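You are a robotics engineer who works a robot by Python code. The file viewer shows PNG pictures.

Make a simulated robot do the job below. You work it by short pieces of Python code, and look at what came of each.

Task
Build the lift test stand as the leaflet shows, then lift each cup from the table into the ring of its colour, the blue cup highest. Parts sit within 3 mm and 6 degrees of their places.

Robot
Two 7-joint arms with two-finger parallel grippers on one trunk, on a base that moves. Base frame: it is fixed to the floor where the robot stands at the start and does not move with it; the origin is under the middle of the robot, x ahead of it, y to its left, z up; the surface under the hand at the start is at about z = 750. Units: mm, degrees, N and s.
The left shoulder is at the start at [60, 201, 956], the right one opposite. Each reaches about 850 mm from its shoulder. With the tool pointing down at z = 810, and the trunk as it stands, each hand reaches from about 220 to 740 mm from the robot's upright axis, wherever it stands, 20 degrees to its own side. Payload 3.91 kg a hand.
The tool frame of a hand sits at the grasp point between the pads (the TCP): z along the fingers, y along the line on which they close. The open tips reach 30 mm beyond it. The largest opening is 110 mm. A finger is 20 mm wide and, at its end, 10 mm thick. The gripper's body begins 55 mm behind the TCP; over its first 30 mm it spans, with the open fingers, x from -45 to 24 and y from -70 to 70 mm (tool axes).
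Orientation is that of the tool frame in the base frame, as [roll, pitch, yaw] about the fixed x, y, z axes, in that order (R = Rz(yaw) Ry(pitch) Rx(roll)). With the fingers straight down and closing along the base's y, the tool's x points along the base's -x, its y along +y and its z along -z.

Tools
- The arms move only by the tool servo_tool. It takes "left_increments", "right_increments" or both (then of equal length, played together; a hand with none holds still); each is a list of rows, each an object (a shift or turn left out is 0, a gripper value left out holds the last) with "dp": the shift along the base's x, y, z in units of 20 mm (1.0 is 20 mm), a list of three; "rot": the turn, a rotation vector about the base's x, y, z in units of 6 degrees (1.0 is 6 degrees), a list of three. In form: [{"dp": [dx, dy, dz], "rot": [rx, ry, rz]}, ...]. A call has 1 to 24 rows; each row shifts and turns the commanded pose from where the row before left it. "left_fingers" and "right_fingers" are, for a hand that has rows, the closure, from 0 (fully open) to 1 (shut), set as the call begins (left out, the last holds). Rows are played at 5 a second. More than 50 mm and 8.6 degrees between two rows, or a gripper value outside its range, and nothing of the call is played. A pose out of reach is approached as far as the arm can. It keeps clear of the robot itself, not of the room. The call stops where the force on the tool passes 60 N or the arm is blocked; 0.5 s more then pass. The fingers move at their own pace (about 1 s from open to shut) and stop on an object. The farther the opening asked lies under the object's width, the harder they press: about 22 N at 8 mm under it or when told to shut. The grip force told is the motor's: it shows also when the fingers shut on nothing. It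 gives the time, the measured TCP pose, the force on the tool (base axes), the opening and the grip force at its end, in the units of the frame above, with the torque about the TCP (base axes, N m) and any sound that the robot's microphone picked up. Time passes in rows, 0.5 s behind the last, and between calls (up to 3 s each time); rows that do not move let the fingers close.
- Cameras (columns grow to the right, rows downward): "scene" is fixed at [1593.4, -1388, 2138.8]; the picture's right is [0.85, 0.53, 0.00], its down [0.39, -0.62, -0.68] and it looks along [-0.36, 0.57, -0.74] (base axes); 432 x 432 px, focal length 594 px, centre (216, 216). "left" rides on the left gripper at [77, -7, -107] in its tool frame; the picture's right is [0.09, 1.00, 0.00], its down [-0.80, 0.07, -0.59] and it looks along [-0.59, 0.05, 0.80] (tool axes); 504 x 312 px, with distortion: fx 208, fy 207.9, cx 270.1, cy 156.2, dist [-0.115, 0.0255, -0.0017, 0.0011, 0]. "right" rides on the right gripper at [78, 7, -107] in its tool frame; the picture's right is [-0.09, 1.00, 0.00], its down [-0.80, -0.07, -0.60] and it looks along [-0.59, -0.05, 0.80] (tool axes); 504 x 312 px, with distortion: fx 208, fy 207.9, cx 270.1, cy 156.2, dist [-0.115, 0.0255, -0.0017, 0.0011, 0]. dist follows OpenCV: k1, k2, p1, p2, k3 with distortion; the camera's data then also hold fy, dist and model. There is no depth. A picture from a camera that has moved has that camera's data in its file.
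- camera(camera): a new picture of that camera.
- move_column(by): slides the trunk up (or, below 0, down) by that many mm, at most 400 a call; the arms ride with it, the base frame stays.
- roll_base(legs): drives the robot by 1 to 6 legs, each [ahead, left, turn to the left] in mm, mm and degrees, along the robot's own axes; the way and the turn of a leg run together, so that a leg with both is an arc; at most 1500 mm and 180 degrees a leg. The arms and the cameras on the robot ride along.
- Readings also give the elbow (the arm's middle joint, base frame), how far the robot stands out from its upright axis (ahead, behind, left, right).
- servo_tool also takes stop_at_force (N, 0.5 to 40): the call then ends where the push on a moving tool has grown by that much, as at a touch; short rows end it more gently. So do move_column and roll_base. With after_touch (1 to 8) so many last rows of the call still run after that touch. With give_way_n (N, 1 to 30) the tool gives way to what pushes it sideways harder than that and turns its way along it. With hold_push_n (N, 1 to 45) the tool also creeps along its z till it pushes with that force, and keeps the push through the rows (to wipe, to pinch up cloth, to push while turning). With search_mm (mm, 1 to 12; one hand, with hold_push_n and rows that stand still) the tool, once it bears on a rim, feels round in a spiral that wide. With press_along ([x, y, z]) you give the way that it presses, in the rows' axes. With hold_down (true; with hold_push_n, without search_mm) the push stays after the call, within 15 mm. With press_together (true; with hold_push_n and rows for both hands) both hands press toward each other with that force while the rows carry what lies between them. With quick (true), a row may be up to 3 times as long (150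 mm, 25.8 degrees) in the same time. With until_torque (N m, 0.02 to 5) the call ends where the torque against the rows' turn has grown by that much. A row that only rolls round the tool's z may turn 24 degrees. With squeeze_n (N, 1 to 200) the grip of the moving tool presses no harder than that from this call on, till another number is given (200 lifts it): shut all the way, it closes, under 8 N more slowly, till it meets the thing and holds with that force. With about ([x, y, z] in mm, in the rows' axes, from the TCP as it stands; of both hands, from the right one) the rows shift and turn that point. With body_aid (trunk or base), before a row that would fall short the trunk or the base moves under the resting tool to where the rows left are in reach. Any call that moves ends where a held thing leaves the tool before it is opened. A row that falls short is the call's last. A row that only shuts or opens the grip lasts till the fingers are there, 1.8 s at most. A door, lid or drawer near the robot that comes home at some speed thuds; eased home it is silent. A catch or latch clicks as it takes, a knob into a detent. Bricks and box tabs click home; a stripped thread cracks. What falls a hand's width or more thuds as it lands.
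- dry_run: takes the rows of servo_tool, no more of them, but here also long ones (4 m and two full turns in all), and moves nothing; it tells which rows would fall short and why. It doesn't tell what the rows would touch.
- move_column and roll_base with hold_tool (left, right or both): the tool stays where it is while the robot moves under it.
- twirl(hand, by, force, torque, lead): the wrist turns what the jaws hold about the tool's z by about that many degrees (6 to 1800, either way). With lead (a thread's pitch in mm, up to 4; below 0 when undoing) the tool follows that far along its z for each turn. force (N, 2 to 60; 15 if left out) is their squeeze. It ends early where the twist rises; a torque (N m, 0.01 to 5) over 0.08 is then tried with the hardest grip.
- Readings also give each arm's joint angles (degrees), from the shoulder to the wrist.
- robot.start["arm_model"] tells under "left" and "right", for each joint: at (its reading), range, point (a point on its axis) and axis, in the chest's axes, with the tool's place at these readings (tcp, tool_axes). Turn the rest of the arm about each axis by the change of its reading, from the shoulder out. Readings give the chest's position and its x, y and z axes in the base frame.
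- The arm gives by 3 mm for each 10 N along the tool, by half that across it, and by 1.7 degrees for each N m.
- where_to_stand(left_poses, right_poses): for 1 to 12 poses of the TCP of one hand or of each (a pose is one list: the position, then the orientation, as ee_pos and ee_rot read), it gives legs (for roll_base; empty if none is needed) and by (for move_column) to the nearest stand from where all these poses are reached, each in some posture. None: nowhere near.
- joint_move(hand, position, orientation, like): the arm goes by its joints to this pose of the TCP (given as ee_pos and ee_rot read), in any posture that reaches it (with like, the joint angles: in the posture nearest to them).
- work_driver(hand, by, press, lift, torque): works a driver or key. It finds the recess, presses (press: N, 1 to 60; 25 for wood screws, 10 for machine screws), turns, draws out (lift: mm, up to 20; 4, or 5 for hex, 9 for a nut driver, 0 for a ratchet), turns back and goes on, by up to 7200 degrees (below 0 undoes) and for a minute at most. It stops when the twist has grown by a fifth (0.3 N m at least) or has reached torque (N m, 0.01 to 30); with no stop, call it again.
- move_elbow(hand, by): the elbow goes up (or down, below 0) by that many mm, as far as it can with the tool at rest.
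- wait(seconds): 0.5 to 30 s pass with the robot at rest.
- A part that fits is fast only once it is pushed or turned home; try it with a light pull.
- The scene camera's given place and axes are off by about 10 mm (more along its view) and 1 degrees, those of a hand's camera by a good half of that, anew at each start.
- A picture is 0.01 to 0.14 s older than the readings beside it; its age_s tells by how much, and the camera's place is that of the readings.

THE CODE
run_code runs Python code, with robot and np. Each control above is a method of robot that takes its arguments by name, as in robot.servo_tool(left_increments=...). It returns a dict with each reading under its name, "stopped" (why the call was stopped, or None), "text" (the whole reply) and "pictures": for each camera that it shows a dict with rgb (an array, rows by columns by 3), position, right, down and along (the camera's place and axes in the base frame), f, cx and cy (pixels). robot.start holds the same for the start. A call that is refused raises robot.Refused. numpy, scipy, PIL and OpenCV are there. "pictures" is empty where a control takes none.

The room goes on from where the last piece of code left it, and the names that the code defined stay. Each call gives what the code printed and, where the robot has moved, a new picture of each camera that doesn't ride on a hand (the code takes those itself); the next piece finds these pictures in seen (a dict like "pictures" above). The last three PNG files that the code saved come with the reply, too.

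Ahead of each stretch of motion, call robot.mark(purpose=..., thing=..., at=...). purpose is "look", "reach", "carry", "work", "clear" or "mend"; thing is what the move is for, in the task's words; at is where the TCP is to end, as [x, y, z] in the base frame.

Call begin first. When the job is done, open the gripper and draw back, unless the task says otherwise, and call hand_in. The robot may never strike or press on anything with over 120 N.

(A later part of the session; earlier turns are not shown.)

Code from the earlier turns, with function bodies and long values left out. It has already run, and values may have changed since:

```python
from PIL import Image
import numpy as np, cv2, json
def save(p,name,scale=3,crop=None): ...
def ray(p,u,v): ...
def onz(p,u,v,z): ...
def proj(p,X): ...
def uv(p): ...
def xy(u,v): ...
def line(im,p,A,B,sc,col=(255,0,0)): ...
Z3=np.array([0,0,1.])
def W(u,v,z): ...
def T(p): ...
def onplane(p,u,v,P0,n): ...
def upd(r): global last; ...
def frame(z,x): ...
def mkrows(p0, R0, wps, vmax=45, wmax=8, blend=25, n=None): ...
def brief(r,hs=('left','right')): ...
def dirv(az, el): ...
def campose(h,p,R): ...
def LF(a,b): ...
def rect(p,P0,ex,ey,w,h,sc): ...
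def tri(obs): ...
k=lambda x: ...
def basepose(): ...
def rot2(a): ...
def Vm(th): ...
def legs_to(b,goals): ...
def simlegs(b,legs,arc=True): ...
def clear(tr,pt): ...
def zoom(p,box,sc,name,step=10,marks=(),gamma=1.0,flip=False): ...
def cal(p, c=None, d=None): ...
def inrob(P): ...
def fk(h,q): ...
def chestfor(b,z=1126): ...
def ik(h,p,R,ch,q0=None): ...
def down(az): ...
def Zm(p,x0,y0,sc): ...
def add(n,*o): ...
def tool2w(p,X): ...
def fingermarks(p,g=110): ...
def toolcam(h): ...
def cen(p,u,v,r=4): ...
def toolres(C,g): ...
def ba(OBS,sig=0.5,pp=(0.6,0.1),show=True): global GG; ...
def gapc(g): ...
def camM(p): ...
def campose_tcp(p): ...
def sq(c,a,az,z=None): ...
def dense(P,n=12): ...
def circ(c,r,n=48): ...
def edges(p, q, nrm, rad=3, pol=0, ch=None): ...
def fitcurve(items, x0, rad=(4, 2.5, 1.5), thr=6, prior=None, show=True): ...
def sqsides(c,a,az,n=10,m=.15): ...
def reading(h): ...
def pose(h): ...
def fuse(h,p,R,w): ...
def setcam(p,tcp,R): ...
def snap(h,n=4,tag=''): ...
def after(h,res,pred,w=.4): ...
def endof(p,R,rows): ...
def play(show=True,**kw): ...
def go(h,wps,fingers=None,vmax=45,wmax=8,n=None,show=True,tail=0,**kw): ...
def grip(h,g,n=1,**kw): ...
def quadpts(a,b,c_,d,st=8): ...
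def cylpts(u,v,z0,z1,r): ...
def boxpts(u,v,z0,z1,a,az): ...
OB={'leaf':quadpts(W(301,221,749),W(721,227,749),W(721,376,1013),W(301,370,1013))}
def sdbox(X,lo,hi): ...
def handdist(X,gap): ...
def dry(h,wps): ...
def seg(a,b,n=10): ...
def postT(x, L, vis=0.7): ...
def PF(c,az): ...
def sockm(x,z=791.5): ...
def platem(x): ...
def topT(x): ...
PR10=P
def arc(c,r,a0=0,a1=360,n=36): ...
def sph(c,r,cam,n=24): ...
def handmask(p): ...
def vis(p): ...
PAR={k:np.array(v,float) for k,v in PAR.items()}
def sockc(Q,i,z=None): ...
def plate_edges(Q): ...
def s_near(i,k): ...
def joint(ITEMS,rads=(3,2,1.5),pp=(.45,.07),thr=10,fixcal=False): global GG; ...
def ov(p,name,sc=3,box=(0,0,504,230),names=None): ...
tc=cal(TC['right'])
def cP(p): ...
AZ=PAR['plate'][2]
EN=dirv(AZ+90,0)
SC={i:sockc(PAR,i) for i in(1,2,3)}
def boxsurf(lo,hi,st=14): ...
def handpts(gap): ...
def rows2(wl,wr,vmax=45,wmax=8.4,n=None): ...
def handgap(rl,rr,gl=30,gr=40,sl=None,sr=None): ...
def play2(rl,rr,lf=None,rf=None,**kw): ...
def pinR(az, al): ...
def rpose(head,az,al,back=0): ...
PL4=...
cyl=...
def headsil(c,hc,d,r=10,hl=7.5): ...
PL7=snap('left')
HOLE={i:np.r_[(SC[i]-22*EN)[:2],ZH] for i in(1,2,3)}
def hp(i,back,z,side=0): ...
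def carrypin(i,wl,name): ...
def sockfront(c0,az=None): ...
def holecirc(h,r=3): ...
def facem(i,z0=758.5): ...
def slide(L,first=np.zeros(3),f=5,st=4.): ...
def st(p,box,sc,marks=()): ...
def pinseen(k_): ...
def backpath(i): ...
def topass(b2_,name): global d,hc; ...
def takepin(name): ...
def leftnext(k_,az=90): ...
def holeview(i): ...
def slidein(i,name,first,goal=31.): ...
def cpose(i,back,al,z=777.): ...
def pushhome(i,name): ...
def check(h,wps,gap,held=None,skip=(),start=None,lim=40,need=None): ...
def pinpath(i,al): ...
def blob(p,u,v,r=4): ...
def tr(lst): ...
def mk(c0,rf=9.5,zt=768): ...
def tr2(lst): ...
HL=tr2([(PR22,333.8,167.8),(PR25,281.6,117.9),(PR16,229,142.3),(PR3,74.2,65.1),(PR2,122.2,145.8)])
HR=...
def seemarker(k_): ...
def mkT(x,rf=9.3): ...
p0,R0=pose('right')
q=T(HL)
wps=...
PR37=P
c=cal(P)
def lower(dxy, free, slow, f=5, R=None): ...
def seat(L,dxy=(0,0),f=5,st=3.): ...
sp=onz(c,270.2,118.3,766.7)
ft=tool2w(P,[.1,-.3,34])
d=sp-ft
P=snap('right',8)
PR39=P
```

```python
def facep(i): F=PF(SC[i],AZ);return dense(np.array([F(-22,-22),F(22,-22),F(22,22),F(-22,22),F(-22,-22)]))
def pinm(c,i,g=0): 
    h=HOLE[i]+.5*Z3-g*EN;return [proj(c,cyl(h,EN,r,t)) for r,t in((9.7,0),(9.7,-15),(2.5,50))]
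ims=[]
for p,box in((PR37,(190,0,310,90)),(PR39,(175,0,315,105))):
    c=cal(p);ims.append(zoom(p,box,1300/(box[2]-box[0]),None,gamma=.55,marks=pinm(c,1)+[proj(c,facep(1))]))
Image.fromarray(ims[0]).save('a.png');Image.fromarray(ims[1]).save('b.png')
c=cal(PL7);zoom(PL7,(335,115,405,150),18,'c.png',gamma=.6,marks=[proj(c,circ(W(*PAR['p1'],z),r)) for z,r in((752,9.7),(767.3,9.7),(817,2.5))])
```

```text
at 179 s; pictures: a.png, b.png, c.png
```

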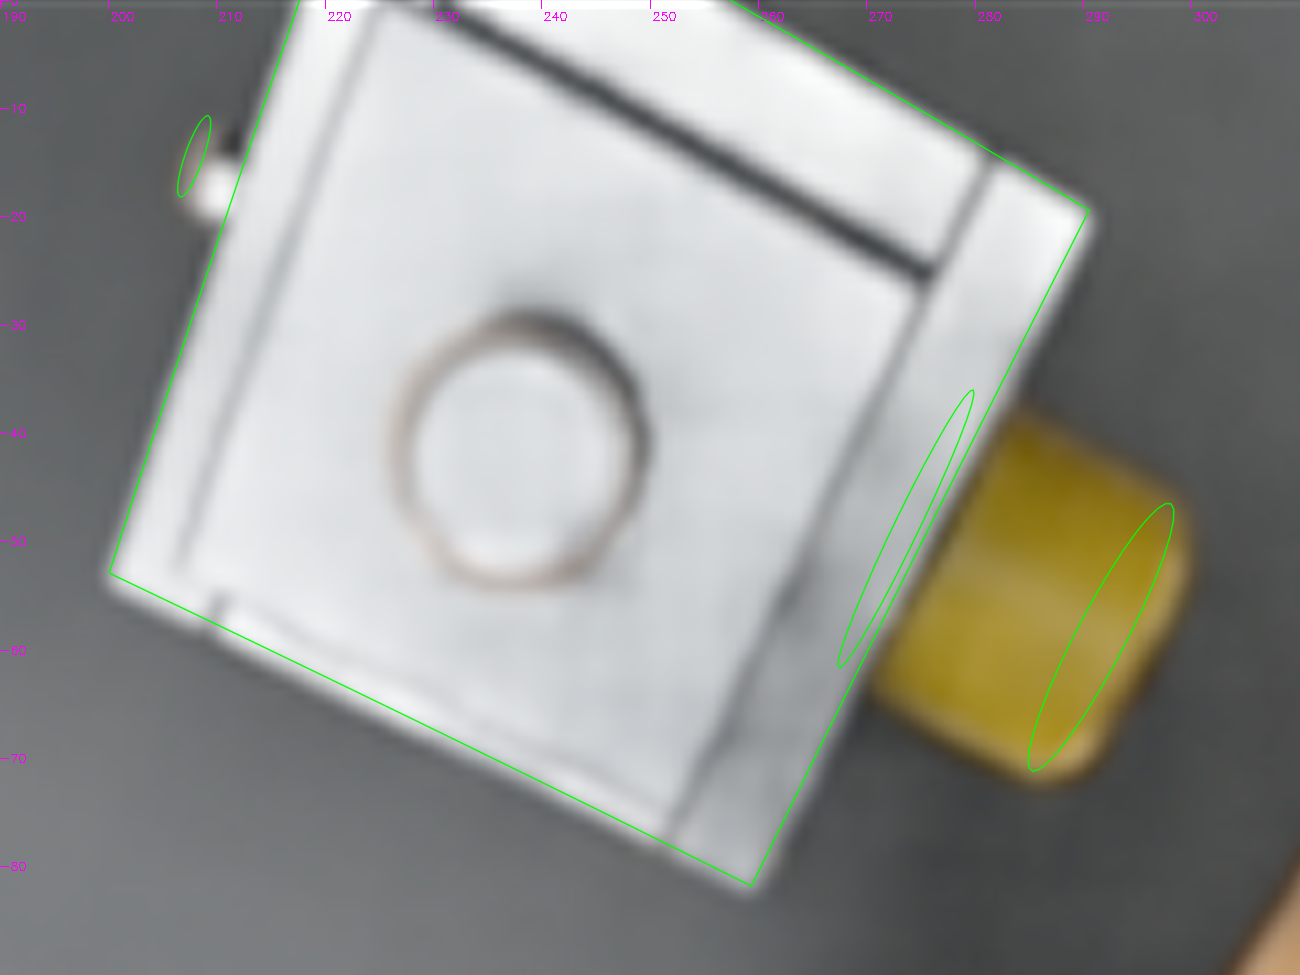

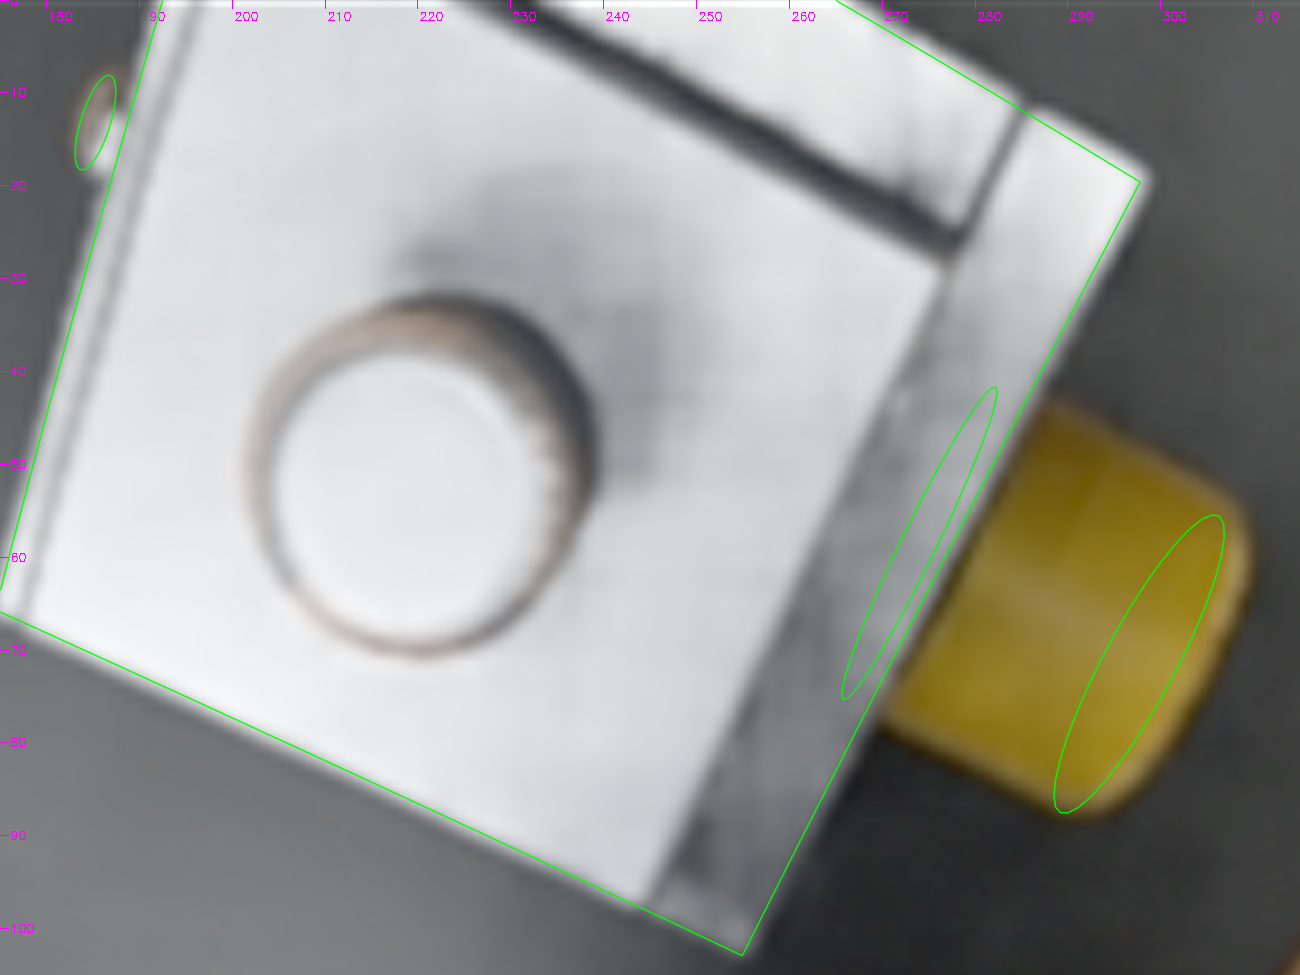

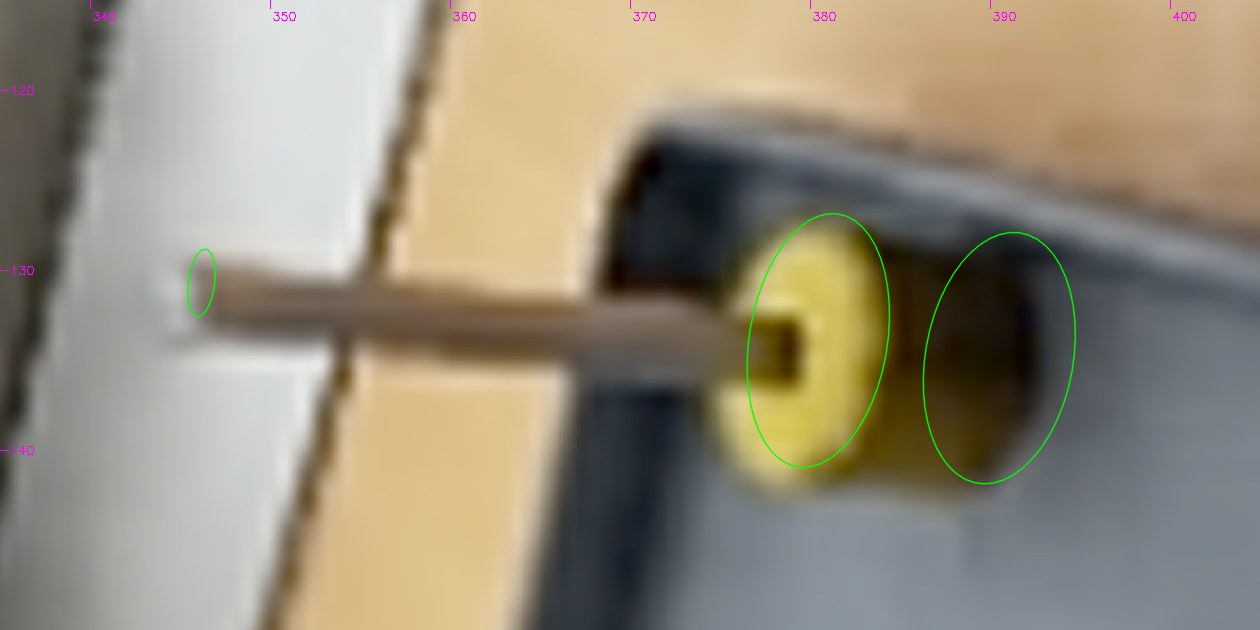

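```python
q=T(HL);OB['mL']=cylpts(q[0],q[1],759,822,10);q=T(HR)
for az in(110,125,140,150): check('right',[(W(q[0],q[1],793),down(az))],34,start=(W(q[0],q[1],870),down(az)),lim=30)
b=PAR['b2'];p0,R0=pose('right')
wps=[(p0+[0,0,75],R0),(W(470,490,880),down(48)),(W(800,460,885),down(92)),(W(1030,330,875),down(125)),(W(b[0],b[1],862),down(130))]
check('right',wps,34,lim=30,need=5)
assert dry('right',wps)
robot.mark(purpose='clear',thing='first ball marker',at=wps[0][0].tolist())
grip('right',34,show=False)
robot.mark(purpose='reach',thing='second ball marker',at=W(b[0],b[1],786.5).tolist())
go('right',wps,wmax=8.4)
PR40,x=seemarker('b2')
```

```text
clearance {('post3', 'body'): (15, [744.0, 559.0, 798.0]), ('pin3', 'fing'): (16, [744.0, 559.0, 793.0]), ('s3', 'fing'): (22, [744.0, 559.0, 793.0])}
clearance {('post3', 'body'): (22, [744.0, 559.0, 798.0]), ('pin3', 'fing'): (22, [744.0, 559.0, 798.0]), ('post3', 'cam'): (27, [744.0, 559.0, 793.0]), ('s3', 'fing'): (28, [744.0, 559.0, 793.0])}
clearance {('post3', 'cam'): (21, [744.0, 559.0, 793.0]), ('post3', 'body'): (26, [744.0, 559.0, 793.0])}
clearance {('post3', 'cam'): (20, [744.0, 559.0, 793.0]), ('post3', 'body'): (26, [744.0, 559.0, 798.0])}
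clearance {('mL', 'fing'): (7, [407.0, 511.0, 844.0]), ('b2', 'fing'): (18, [1058.0, 316.0, 862.0]), ('mL', 'body'): (26, [407.0, 511.0, 793.0])}
dry: every row is in reach
  off [ 0.4  0.5 -0.3]t 185.0 stopped: None
  right [1323.4, -413.4, 861.7] [179.9, 0.3, 110.4] uvz [1058.4  316.2  861.7] F [-0.3, 1.0, 0.3] M [0.0, 0.01, -0.02] gap 34.1 g 0.1 
    q [-17.5, 64.6, -4.5, 79.3, -22.0, 43.5, -7.7] elb [ 940.  501. 1292.]
  | right joints allow a turn about the tool's z of: [230.0, -190.0]
  | stops so far: 1
fit [1058.52  315.56    9.05] n [24] med 0.24
at 185 s; pictures: scene, a.png
```

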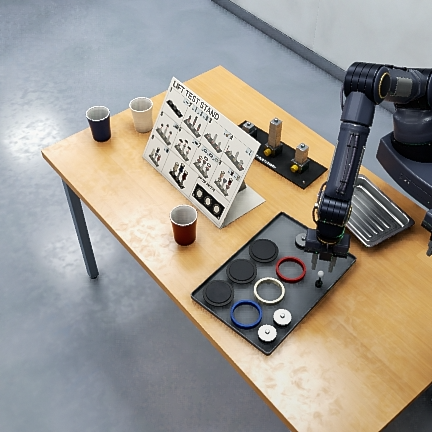

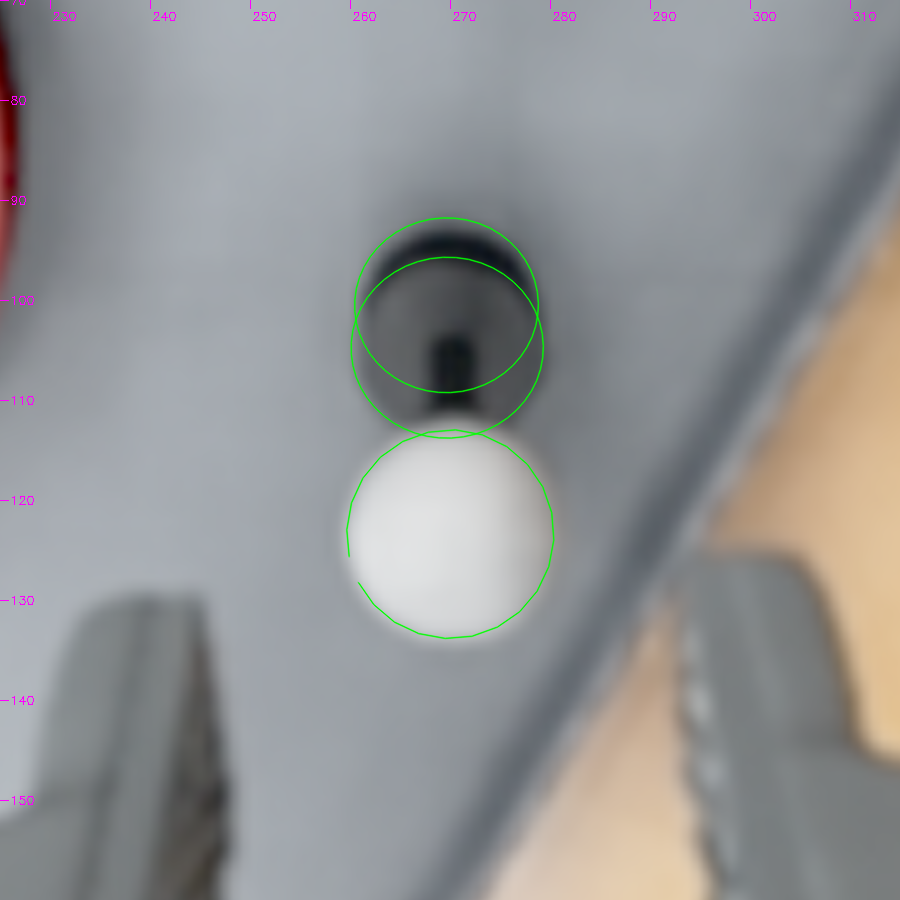

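```python
c=cal(PR40);Rg=down(130);g0=W(x[0],x[1],786.5)
for z,pts_ in((753,[(268,152),(282,128),(300,99)]),(764,[(271,156),(286,132),(304,102)])):
    print(z,[(T(onz(c,*q,z)).round(),Rg.inv().apply(onz(c,*q,z)-g0).round()) for q in pts_])
```

```text
753 [(array([1096.,  259.,  753.]), array([-67.,  -8.,  34.])), (array([1090.,  297.,  753.]), array([-34.,  12.,  34.])), (array([1084.,  336.,  753.]), array([-1., 33., 34.]))]
764 [(array([1098.,  263.,  764.]), array([-66.,  -4.,  23.])), (array([1092.,  300.,  764.]), array([-34.,  16.,  23.])), (array([1086.,  339.,  764.]), array([ 0., 36., 23.]))]
at 185 s; pictures: none, as the robot has not moved
```

```python
go('right',[(W(x[0],x[1],815),down(162)),(W(x[0],x[1],786.8),down(168))],vmax=22,wmax=8)
r_=grip('right',0);assert 18<r_['right_finger_gap']<21
del OB['b2']
p0,R0=pose('right');q=T(HR)
wps=[(p0+[0,0,55],R0),(W(800,510,855),down(142)),(W(q[0],q[1],836),down(138))]
check('right',wps,19,held=([-10,-10,-28],[10,10,35]),need=12)
assert dry('right',wps)
robot.mark(purpose='carry',thing='second ball marker',at=W(q[0],q[1],793).tolist())
go('right',wps)
P=snap('right',12);PR41=P;c=cal(P)
zoom(P,(240,100,300,205),12,'a.png',gamma=.5,marks=[proj(tc,L) for L in mkT([0,0],9.7)]+[proj(c,circ(HR,2.7))]);save(P,'b.png',2.5)
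```

```text
off [-1.9  1.2 -0.5]t 186.8 stopped: None
  right [1321.4, -412.8, 786.3] [179.8, 0.0, 148.9] uvz [1056.3  316.1  786.3] F [0.6, 0.4, -0.2] M [-0.02, 0.04, 0.02] gap 34.1 g 0.0 
    q [-10.7, 74.5, 1.7, 74.8, -34.2, 40.1, -39.0] elb [ 929.  472. 1229.]
  | right joints allow a turn about the tool's z of: [270.0, -150.0]
  | stops so far: 1
  off [-0.9  1.3 -0.1]t 187.5 stopped: None
  right [1321.9, -412.4, 786.6] [179.7, 0.0, 148.9] uvz [1056.7  316.6  786.6] F [-0.3, 1.2, 0.6] M [-0.01, 0.0, -0.01] gap 18.9 g 22.0 
    q [-10.8, 74.5, 1.7, 74.8, -34.1, 40.2, -39.0] elb [ 931.  473. 1231.]
  | right joints allow a turn about the tool's z of: [270.0, -150.0]
  | stops so far: 1
clearance {('s3', 'held'): (32, [744.0, 559.0, 836.0]), ('pan', 'fing'): (33, [788.0, 520.0, 851.0]), ('pan', 'held'): (33, [788.0, 520.0, 851.0]), ('s3', 'fing'): (34, [744.0, 559.0, 836.0]), ('pin3', 'fing'): (37, [744.0, 559.0, 836.0]), ('pin3', 'held'): (38, [744.0, 559.0, 836.0])}
dry: every row is in reach
  off [0.8 0.1 0.4]t 190.9 stopped: None
  right [1107.8, -80.3, 836.4] [180.0, -0.3, 118.6] uvz [744.6 559.  836.4] F [0.9, -0.5, -0.2] M [0.02, -0.02, 0.0] gap 18.8 g 22.2 
    q [21.3, 37.7, -18.7, 126.4, -43.0, 7.7, -41.1] elb [ 743.  603. 1351.]
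  | right joints allow a turn about the tool's z of: [330.0, -160.0]
  | stops so far: 1
at 191 s; pictures: scene, a.png, b.png
```

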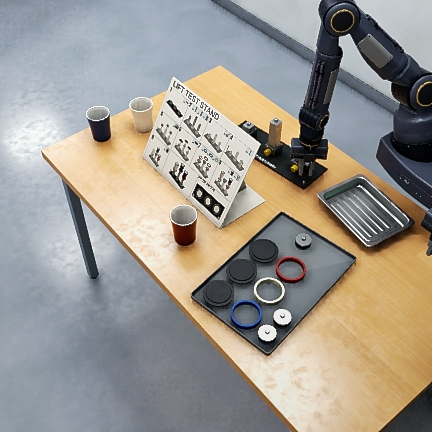

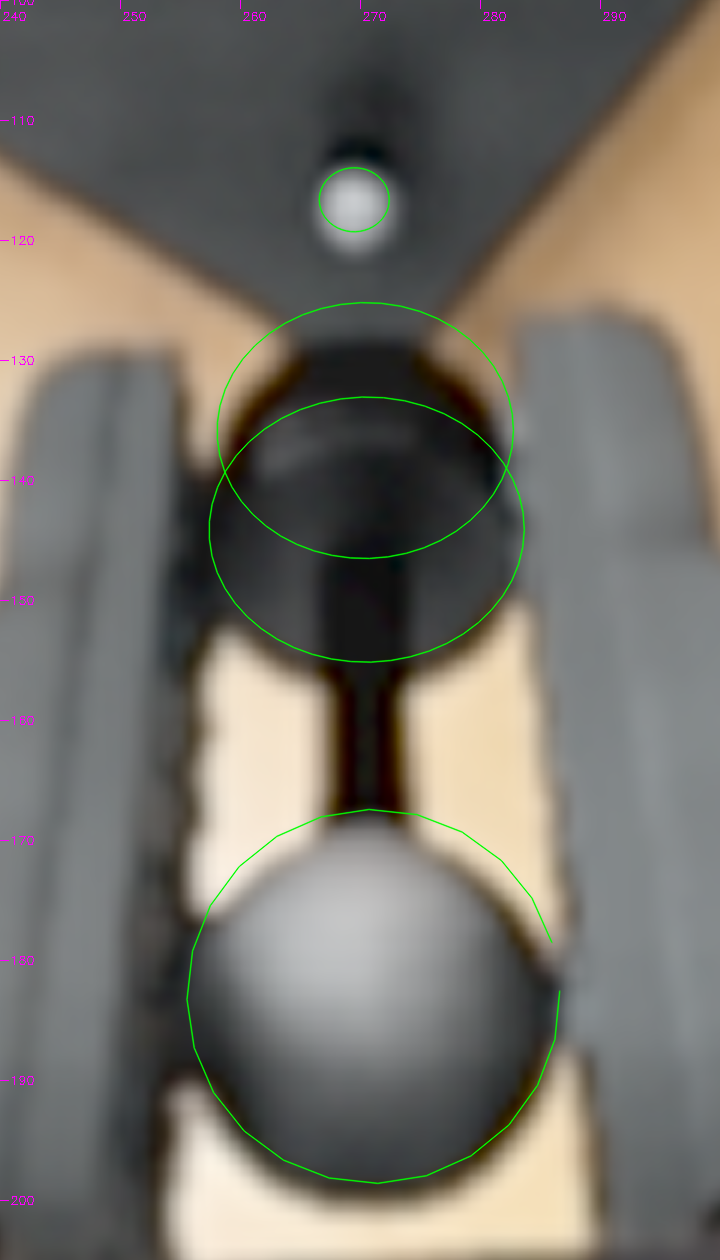

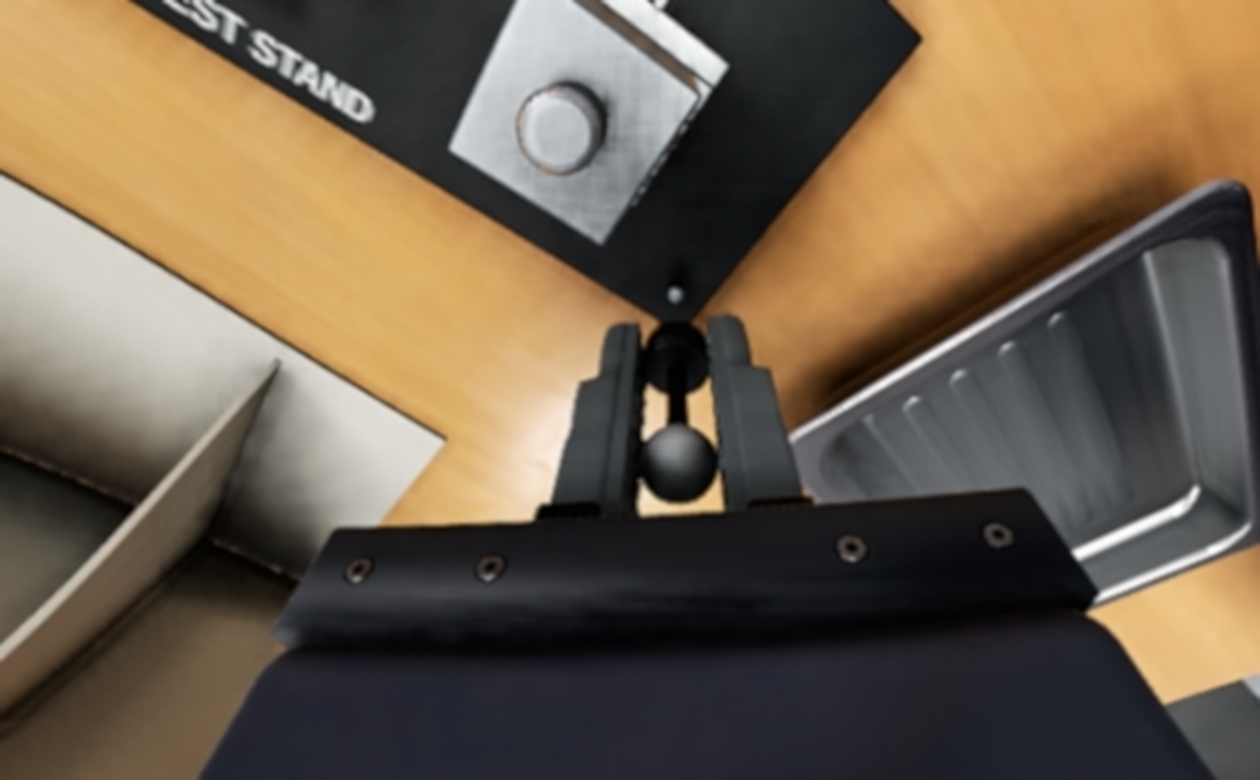

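```python
def studpress(name,z_expect,push=8,search=3):
    robot.mark(purpose='work',thing=name,at=np.r_[pose('right')[0][:2],z_expect].tolist())
    r_=play(right_increments=[{'dp':[0,0,0]}]*2,hold_push_n=push,search_mm=search);print('z',r_['right_ee_pos'][2],'expected',z_expect);return r_
FT=np.array([-1.8,-.3,33.7])
sp=onz(c,269.5,117.2,766.7);ft=tool2w(P,FT);d=sp-ft;print(d)
w=[(pose('right')[0]+d+3*Z3,down(138))];assert dry('right',w)
go('right',w,vmax=12)
print(T(pose('right')[0]+pose('right')[1].apply(FT)),T(sp))
r_=studpress('second ball marker onto its stud',793)
P=snap('right',8);PR42=P;print(T(tool2w(P,FT)),T(sp));save(P,'b.png',2.5)
```

```text
[ -0.92876412   1.03297514 -35.91427763]
dry: every row is in reach
  off [-0.5  0.8 -1.4]t 192.2 stopped: None
  right [1106.2, -78.5, 802.0] [-179.7, 0.2, 118.6] uvz [742.5 560.2 802. ] F [-0.5, 0.5, -0.1] M [0.0, 0.0, 0.0] gap 18.8 g 22.0 
    q [20.5, 45.3, -22.5, 124.4, -43.4, 0.5, -40.0] elb [ 743.  568. 1320.]
  | right joints allow a turn about the tool's z of: [340.0, -250.0]
  | stops so far: 1
[744.19666594 558.26628712 769.35646968] [744.30651412 558.24631922 766.7       ]
  off [-0.9  0.4 -9.5]t 194.8 stopped: stopped in row 2 (right hand): it sank and bears again, or is held from two sides; the commanded pose is now the measured one
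  right [1105.7, -78.7, 793.6] [179.9, 0.0, 118.5] uvz [742.1 559.8 793.6] F [2.1, 2.1, 1.2] M [-0.02, -0.03, 0.03] gap 18.8 g 21.5 
    q [20.5, 47.4, -22.8, 123.4, -43.1, -0.3, -39.7] elb [ 743.  560. 1313.]
  | right joints allow a turn about the tool's z of: [360.0, -250.0]
  | the right tool went since the first touch: [0.3, 0.0, 0.0]
  | heard: snap
  | stops so far: 1
  | stopped in row 2 (right hand): it sank and bears again, or is held from two sides; the commanded pose is now the measured one
z 793.6 expected 793
[743.36399286 558.35669377 759.47341578] [744.30651412 558.24631922 766.7       ]
at 195 s; pictures: scene, b.png
```

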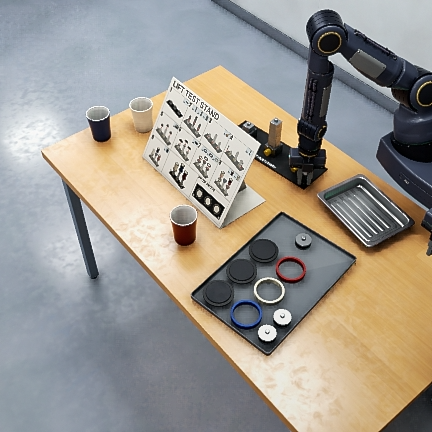

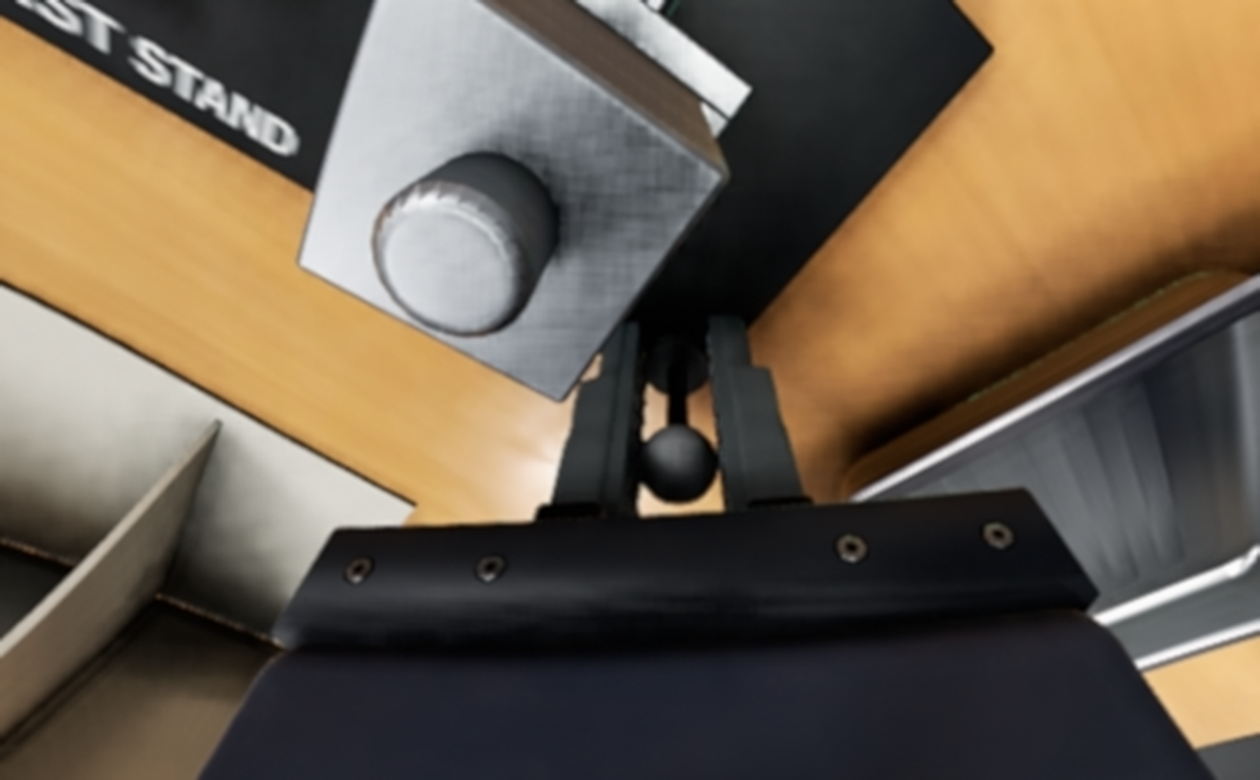

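```python
q=T(HR);OB['mR']=cylpts(q[0],q[1],759,822,10)
for k_ in('c1','c2','c3'): OB[k_]=np.r_[cylpts(*PAR[k_],752,775,24),cylpts(*PAR[k_],775,783,5)]
b=PAR['c1'];p0,R0=pose('right')
wps=[(p0+[0,0,72],R0),(W(810,490,872),down(122)),(W(b[0],b[1],845),down(98))]
check('right',wps[:1],34,lim=30,need=5);check('right',wps[1:],70,start=wps[0],lim=30,need=10)
assert dry('right',wps)
robot.mark(purpose='clear',thing='second ball marker',at=wps[0][0].tolist())
grip('right',36,show=False)
robot.mark(purpose='reach',thing='first load cell',at=W(b[0],b[1],787).tolist())
go('right',wps,wmax=8.4)
def seecell(k_):
    P=snap('right',8);c=cal(P);b=PAR[k_]
    x=fitcurve([(P,c,lambda x:[arc(W(x[0],x[1],773.8),x[2])],1,(.33,.33,.33),vis(P))],[b[0],b[1],23.6],rad=(4,2,1.5))
    zoom(P,(215,60,325,170),9,'a.png',gamma=.5,marks=[proj(c,circ(W(x[0],x[1],z),r)) for z,r in((773.8,x[2]),(752,x[2]),(781.8,5))]);return P,x
PR43,x=seecell('c1')
zoom(PL4,(105,10,190,90),12,'b.png',gamma=.5);zoom(PR10,(415,175,495,225),14,'c.png',gamma=.5)
```

```text
clearance {('mR', 'fing'): (7, [742.0, 560.0, 851.0]), ('post3', 'cam'): (22, [742.0, 560.0, 793.0]), ('post3', 'body'): (23, [742.0, 560.0, 793.0]), ('mR', 'body'): (26, [742.0, 560.0, 793.0]), ('pin3', 'fing'): (28, [742.0, 560.0, 800.0])}
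clearance {('mR', 'fing'): (28, [742.0, 560.0, 865.0])}
dry: every row is in reach
  off [-1.6 -1.3 -0.9]t 198.5 stopped: None
  right [1216.1, -304.4, 844.1] [180.0, 0.1, 78.8] uvz [921.1 383.5 844.1] F [-0.6, 1.2, 0.0] M [-0.04, 0.0, 0.02] gap 35.6 g 0.0 
    q [-11.2, 54.4, -16.5, 101.1, -15.0, 26.7, 6.4] elb [ 889.  523. 1328.]
  | right joints allow a turn about the tool's z of: [230.0, -220.0]
  | stops so far: 1
fit [922.6  384.6   24.05] n [33] med 0.12
at 199 s; pictures: scene, a.png, b.png, c.png
```

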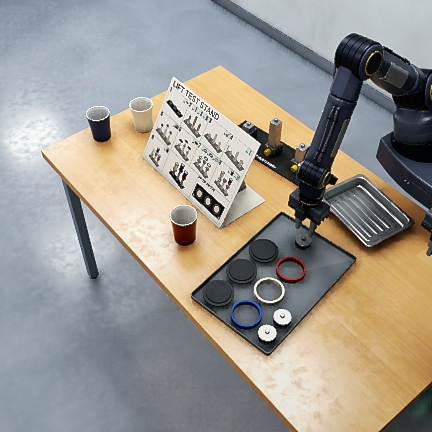

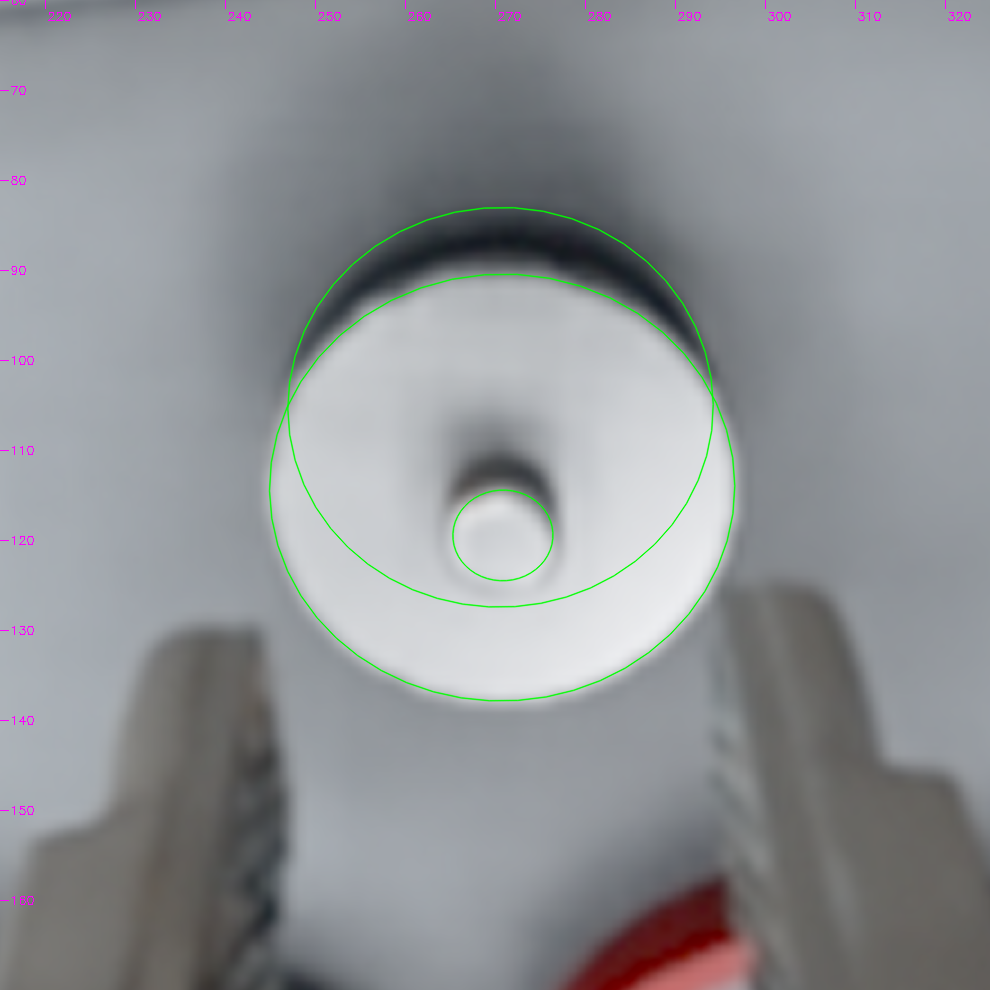

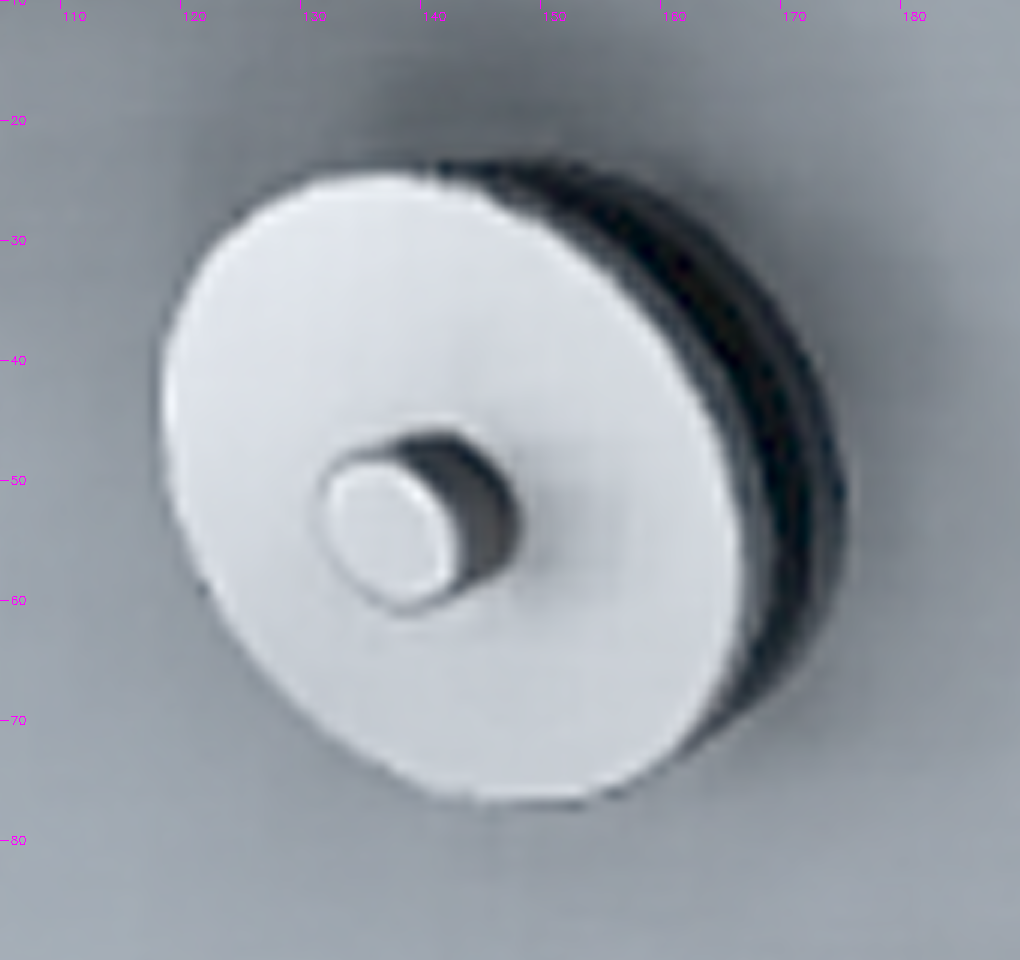

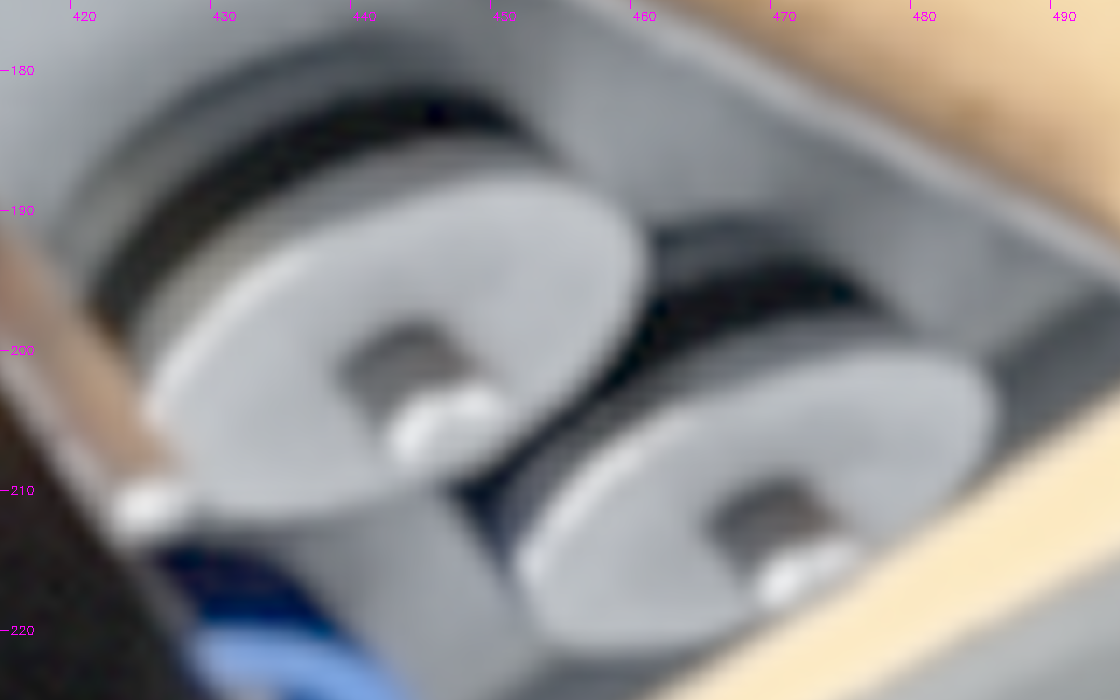

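```python
def descend(p,R,gap,lead=1,vmax=15):
    rows=[{'dp':[0,0,0]}]*lead+mkrows(*pose('right'),[(p,R)],vmax,8)
    return play(right_increments=rows,right_fingers=gapc(gap))
descend(W(x[0],x[1],788),down(98),66)
r_=grip('right',0);assert 45<r_['right_finger_gap']<50
del OB['c1']
POST={1:814.5,2:894.5,3:854.5}
def overpost(i,z): return np.r_[SC[i][:2],z]
p0,R0=pose('right')
wps=[(p0+[0,0,70],R0),(W(790,520,950),down(95)),(overpost(3,POST[3]+8+36+62),down(90))]
check('right',wps,48,held=([-24,-24,5],[24,24,36]),need=12)
assert dry('right',wps)
robot.mark(purpose='carry',thing='first load cell',at=overpost(3,POST[3]+36).tolist())
go('right',wps)
def cellT(x,z=14.2): return [circ([x[0],x[1],z],x[2],40)[:-1]]
def seepost(i,z=14.2):
    P=snap('right',12);c=cal(P);q=T(SC[i])
    xc=fitcurve([(P,tc,lambda x:cellT(x,z),0,None,vis(P))],[0,0,24],rad=(4,2,1.5))
    def pm(x):
        az=np.degrees(np.arctan2(*T(P['R'].apply([1,0,0])+W(0,0,0))[1::-1]));k=int(round((az-AZ)/90))
        F=PF(W(x[0],x[1],POST[i]),AZ+90*k);return [seg(F(15,-12),F(15,12)),seg(F(13,15),F(2,15),6),seg(F(13,-15),F(2,-15),6)]
    xp=fitcurve([(P,c,pm)],q[:2],rad=(3,2,1.5))
    zoom(P,(220,55,320,190),9,'a.png',gamma=.6,marks=[proj(tc,L) for L in cellT(xc,z)]+[proj(c,L) for L in pm(xp)]+[proj(c,circ(W(xp[0],xp[1],POST[i]+8),5))])
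    return P,xc,xp
PR44,xc,xp=seepost(3)
```

```text
off [0.1 0.8 0.2]t 200.7 stopped: None
  right [1218.0, -303.1, 788.2] [-180.0, 0.0, 78.8] uvz [922.4 385.3 788.2] F [-0.9, 0.6, -1.1] M [-0.02, -0.01, -0.02] gap 65.7 g 0.1 
    q [-8.8, 63.1, -16.6, 98.0, -15.1, 20.9, 6.8] elb [ 895.  494. 1285.]
  | right joints allow a turn about the tool's z of: [230.0, -220.0]
  | stops so far: 1
  off [-0.1 -0.5  0.8]t 201.9 stopped: None
  right [1217.8, -304.2, 788.8] [-179.9, -0.1, 78.8] uvz [922.6 384.2 788.8] F [-0.8, -0.8, -0.1] M [-0.01, -0.02, -0.04] gap 47.2 g 22.1 
    q [-8.9, 63.0, -16.6, 98.0, -15.1, 21.1, 6.8] elb [ 892.  496. 1284.]
  | right joints allow a turn about the tool's z of: [230.0, -220.0]
  | stops so far: 1
clearance {}
dry: every row is in reach
  off [0.6 0.6 0.6]t 204.9 stopped: None
  right [1063.2, -21.4, 961.1] [-179.8, -0.1, 70.4] uvz [683.  599.8 961.1] F [-1.1, -0.1, -2.4] M [0.0, -0.01, 0.0] gap 47.2 g 22.5 
    q [18.6, 10.0, -28.9, 126.1, -17.5, 31.5, -32.7] elb [ 770.  739. 1431.]
  | right joints allow a turn about the tool's z of: [280.0, -150.0]
  | stops so far: 1
fit [ 0.65 -0.46 25.06] n [21] med 0.16
fit [683.89 598.53] n [22] med 0.38
at 205 s; pictures: scene, a.png
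```

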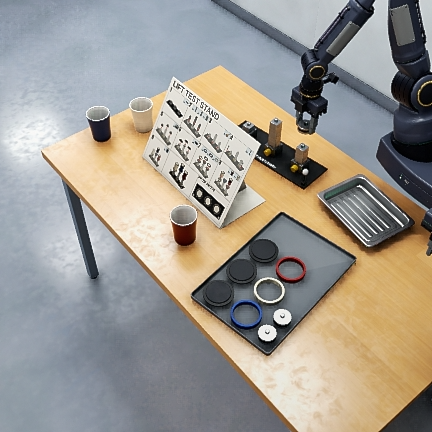

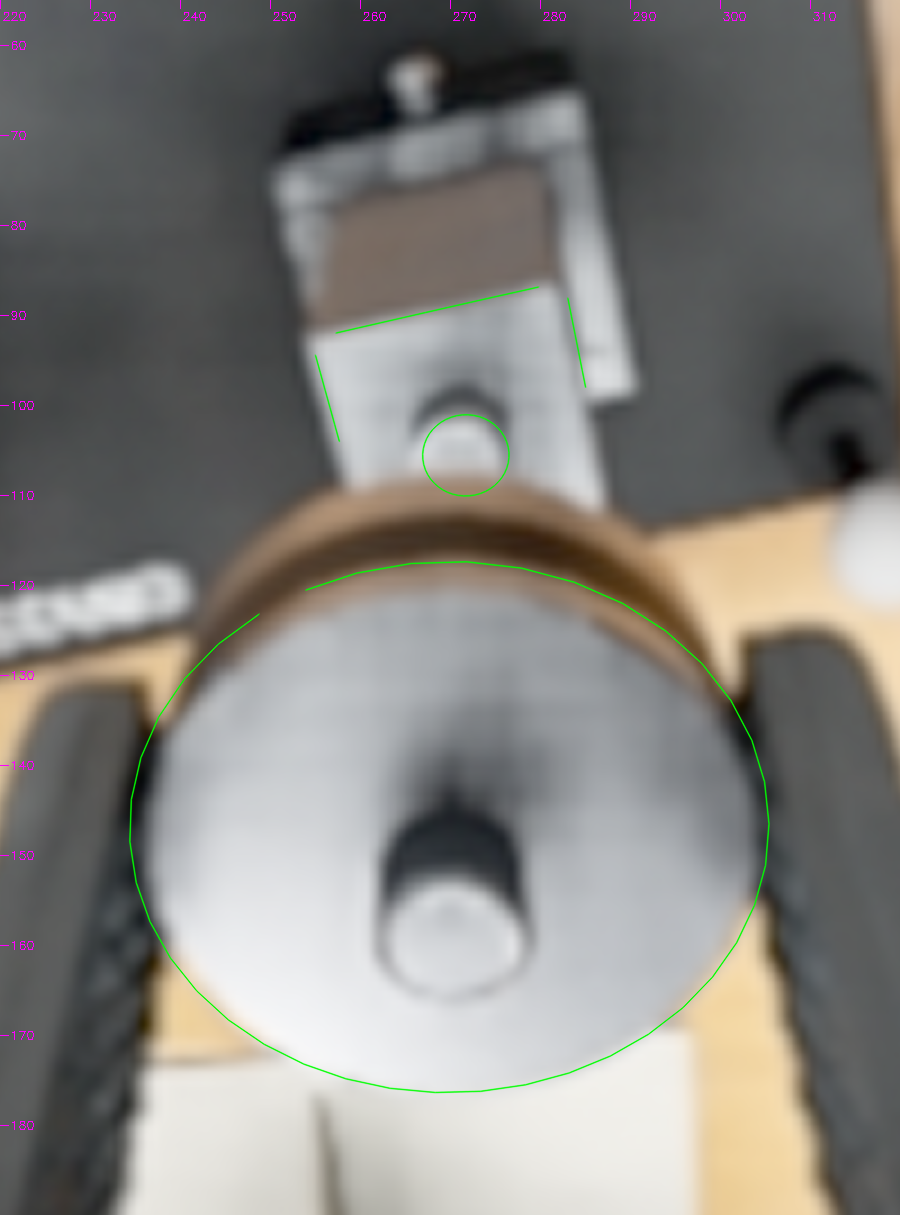

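```python
import inspect
print(pose('right'))
print(xc, xp)
print(list(OB.keys()))
print(PAR)
```

```text
(array([1062.45801293,  -21.60713053,  960.4562876 ]), Rotation.from_matrix(array([[ 0.33315342,  0.94287061, -0.00195454],
                            [ 0.94287165, -0.33314936,  0.00213551],
                            [ 0.00136235, -0.00255433, -0.99999581]])))
[ 0.64855745 -0.46387519 25.05980327] [683.89003374 598.52641467]
['leaf', 'rib0', 'rib1', 's1', 's2', 's3', 'red', 'white', 'blue', 'pan', 'post1', 'post2', 'post3', 'pin1', 'pin2', 'pin3', 'mL', 'mR', 'c2', 'c3']
{'b1': array([999.56604867, 394.15782396, 805.66531772]), 'b2': array([1058.17449226,  315.6207177 ,  805.27257157]), 'rball': array([8.71642403]), 'c1': array([922.11604522, 385.21643612]), 'c2': array([1080.60219059,  154.86123695]), 'c3': array([1091.97217003,   90.93439684]), 'cell': array([773.81237114,  23.44984341]), 'p1': array([830.49274242, 408.4228084 ]), 'p2': array([1045.63735123,  351.70661935]), 'p3': array([1068.8126733,  231.3196934]), 'head': array([767.28999547,   9.65268381]), 'rr': array([974.09303992, 286.11118451]), 'rw': array([991.50946084, 187.89497731]), 'rb': array([1008.8799158 ,   89.37569004]), 'ring': array([768.37031408,  42.2112696 ,  36.5315525 ]), 'plate': array([568.64323673, 583.00172937,   8.00421861]), 'sock': array([794.41395066,  21.92725834, 115.10519638]), 'pl': array([7.56465958e+02, 1.85997812e+02, 6.56823905e+01, 6.34214903e-15])}
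at 205 s; pictures: none, as the robot has not moved
```

```python
P=snap('right',12);c=cal(P)
for r_,z in((23.7,14.2),):
    x=fitcurve([(P,tc,lambda x:cellT([x[0],x[1],r_],z),0,None,vis(P))],[-.7,-.3],rad=(1.5,1.2))
zoom(P,(220,55,320,190),9,'a.png',gamma=.6,marks=[proj(tc,L) for L in cellT([x[0],x[1],23.7],14.2)]+[proj(tc,np.array([[x[0],x[1],6.2]]))])
zoom(P,(0,0,504,312),2,'b.png',gamma=.8,step=50)
print(T(pose('right')[0]))
```

```text
fit [-0.7  -0.77] n [24] med 0.41
[682.39191848 599.38659728 960.4562876 ]
at 205 s; pictures: a.png, b.png
```

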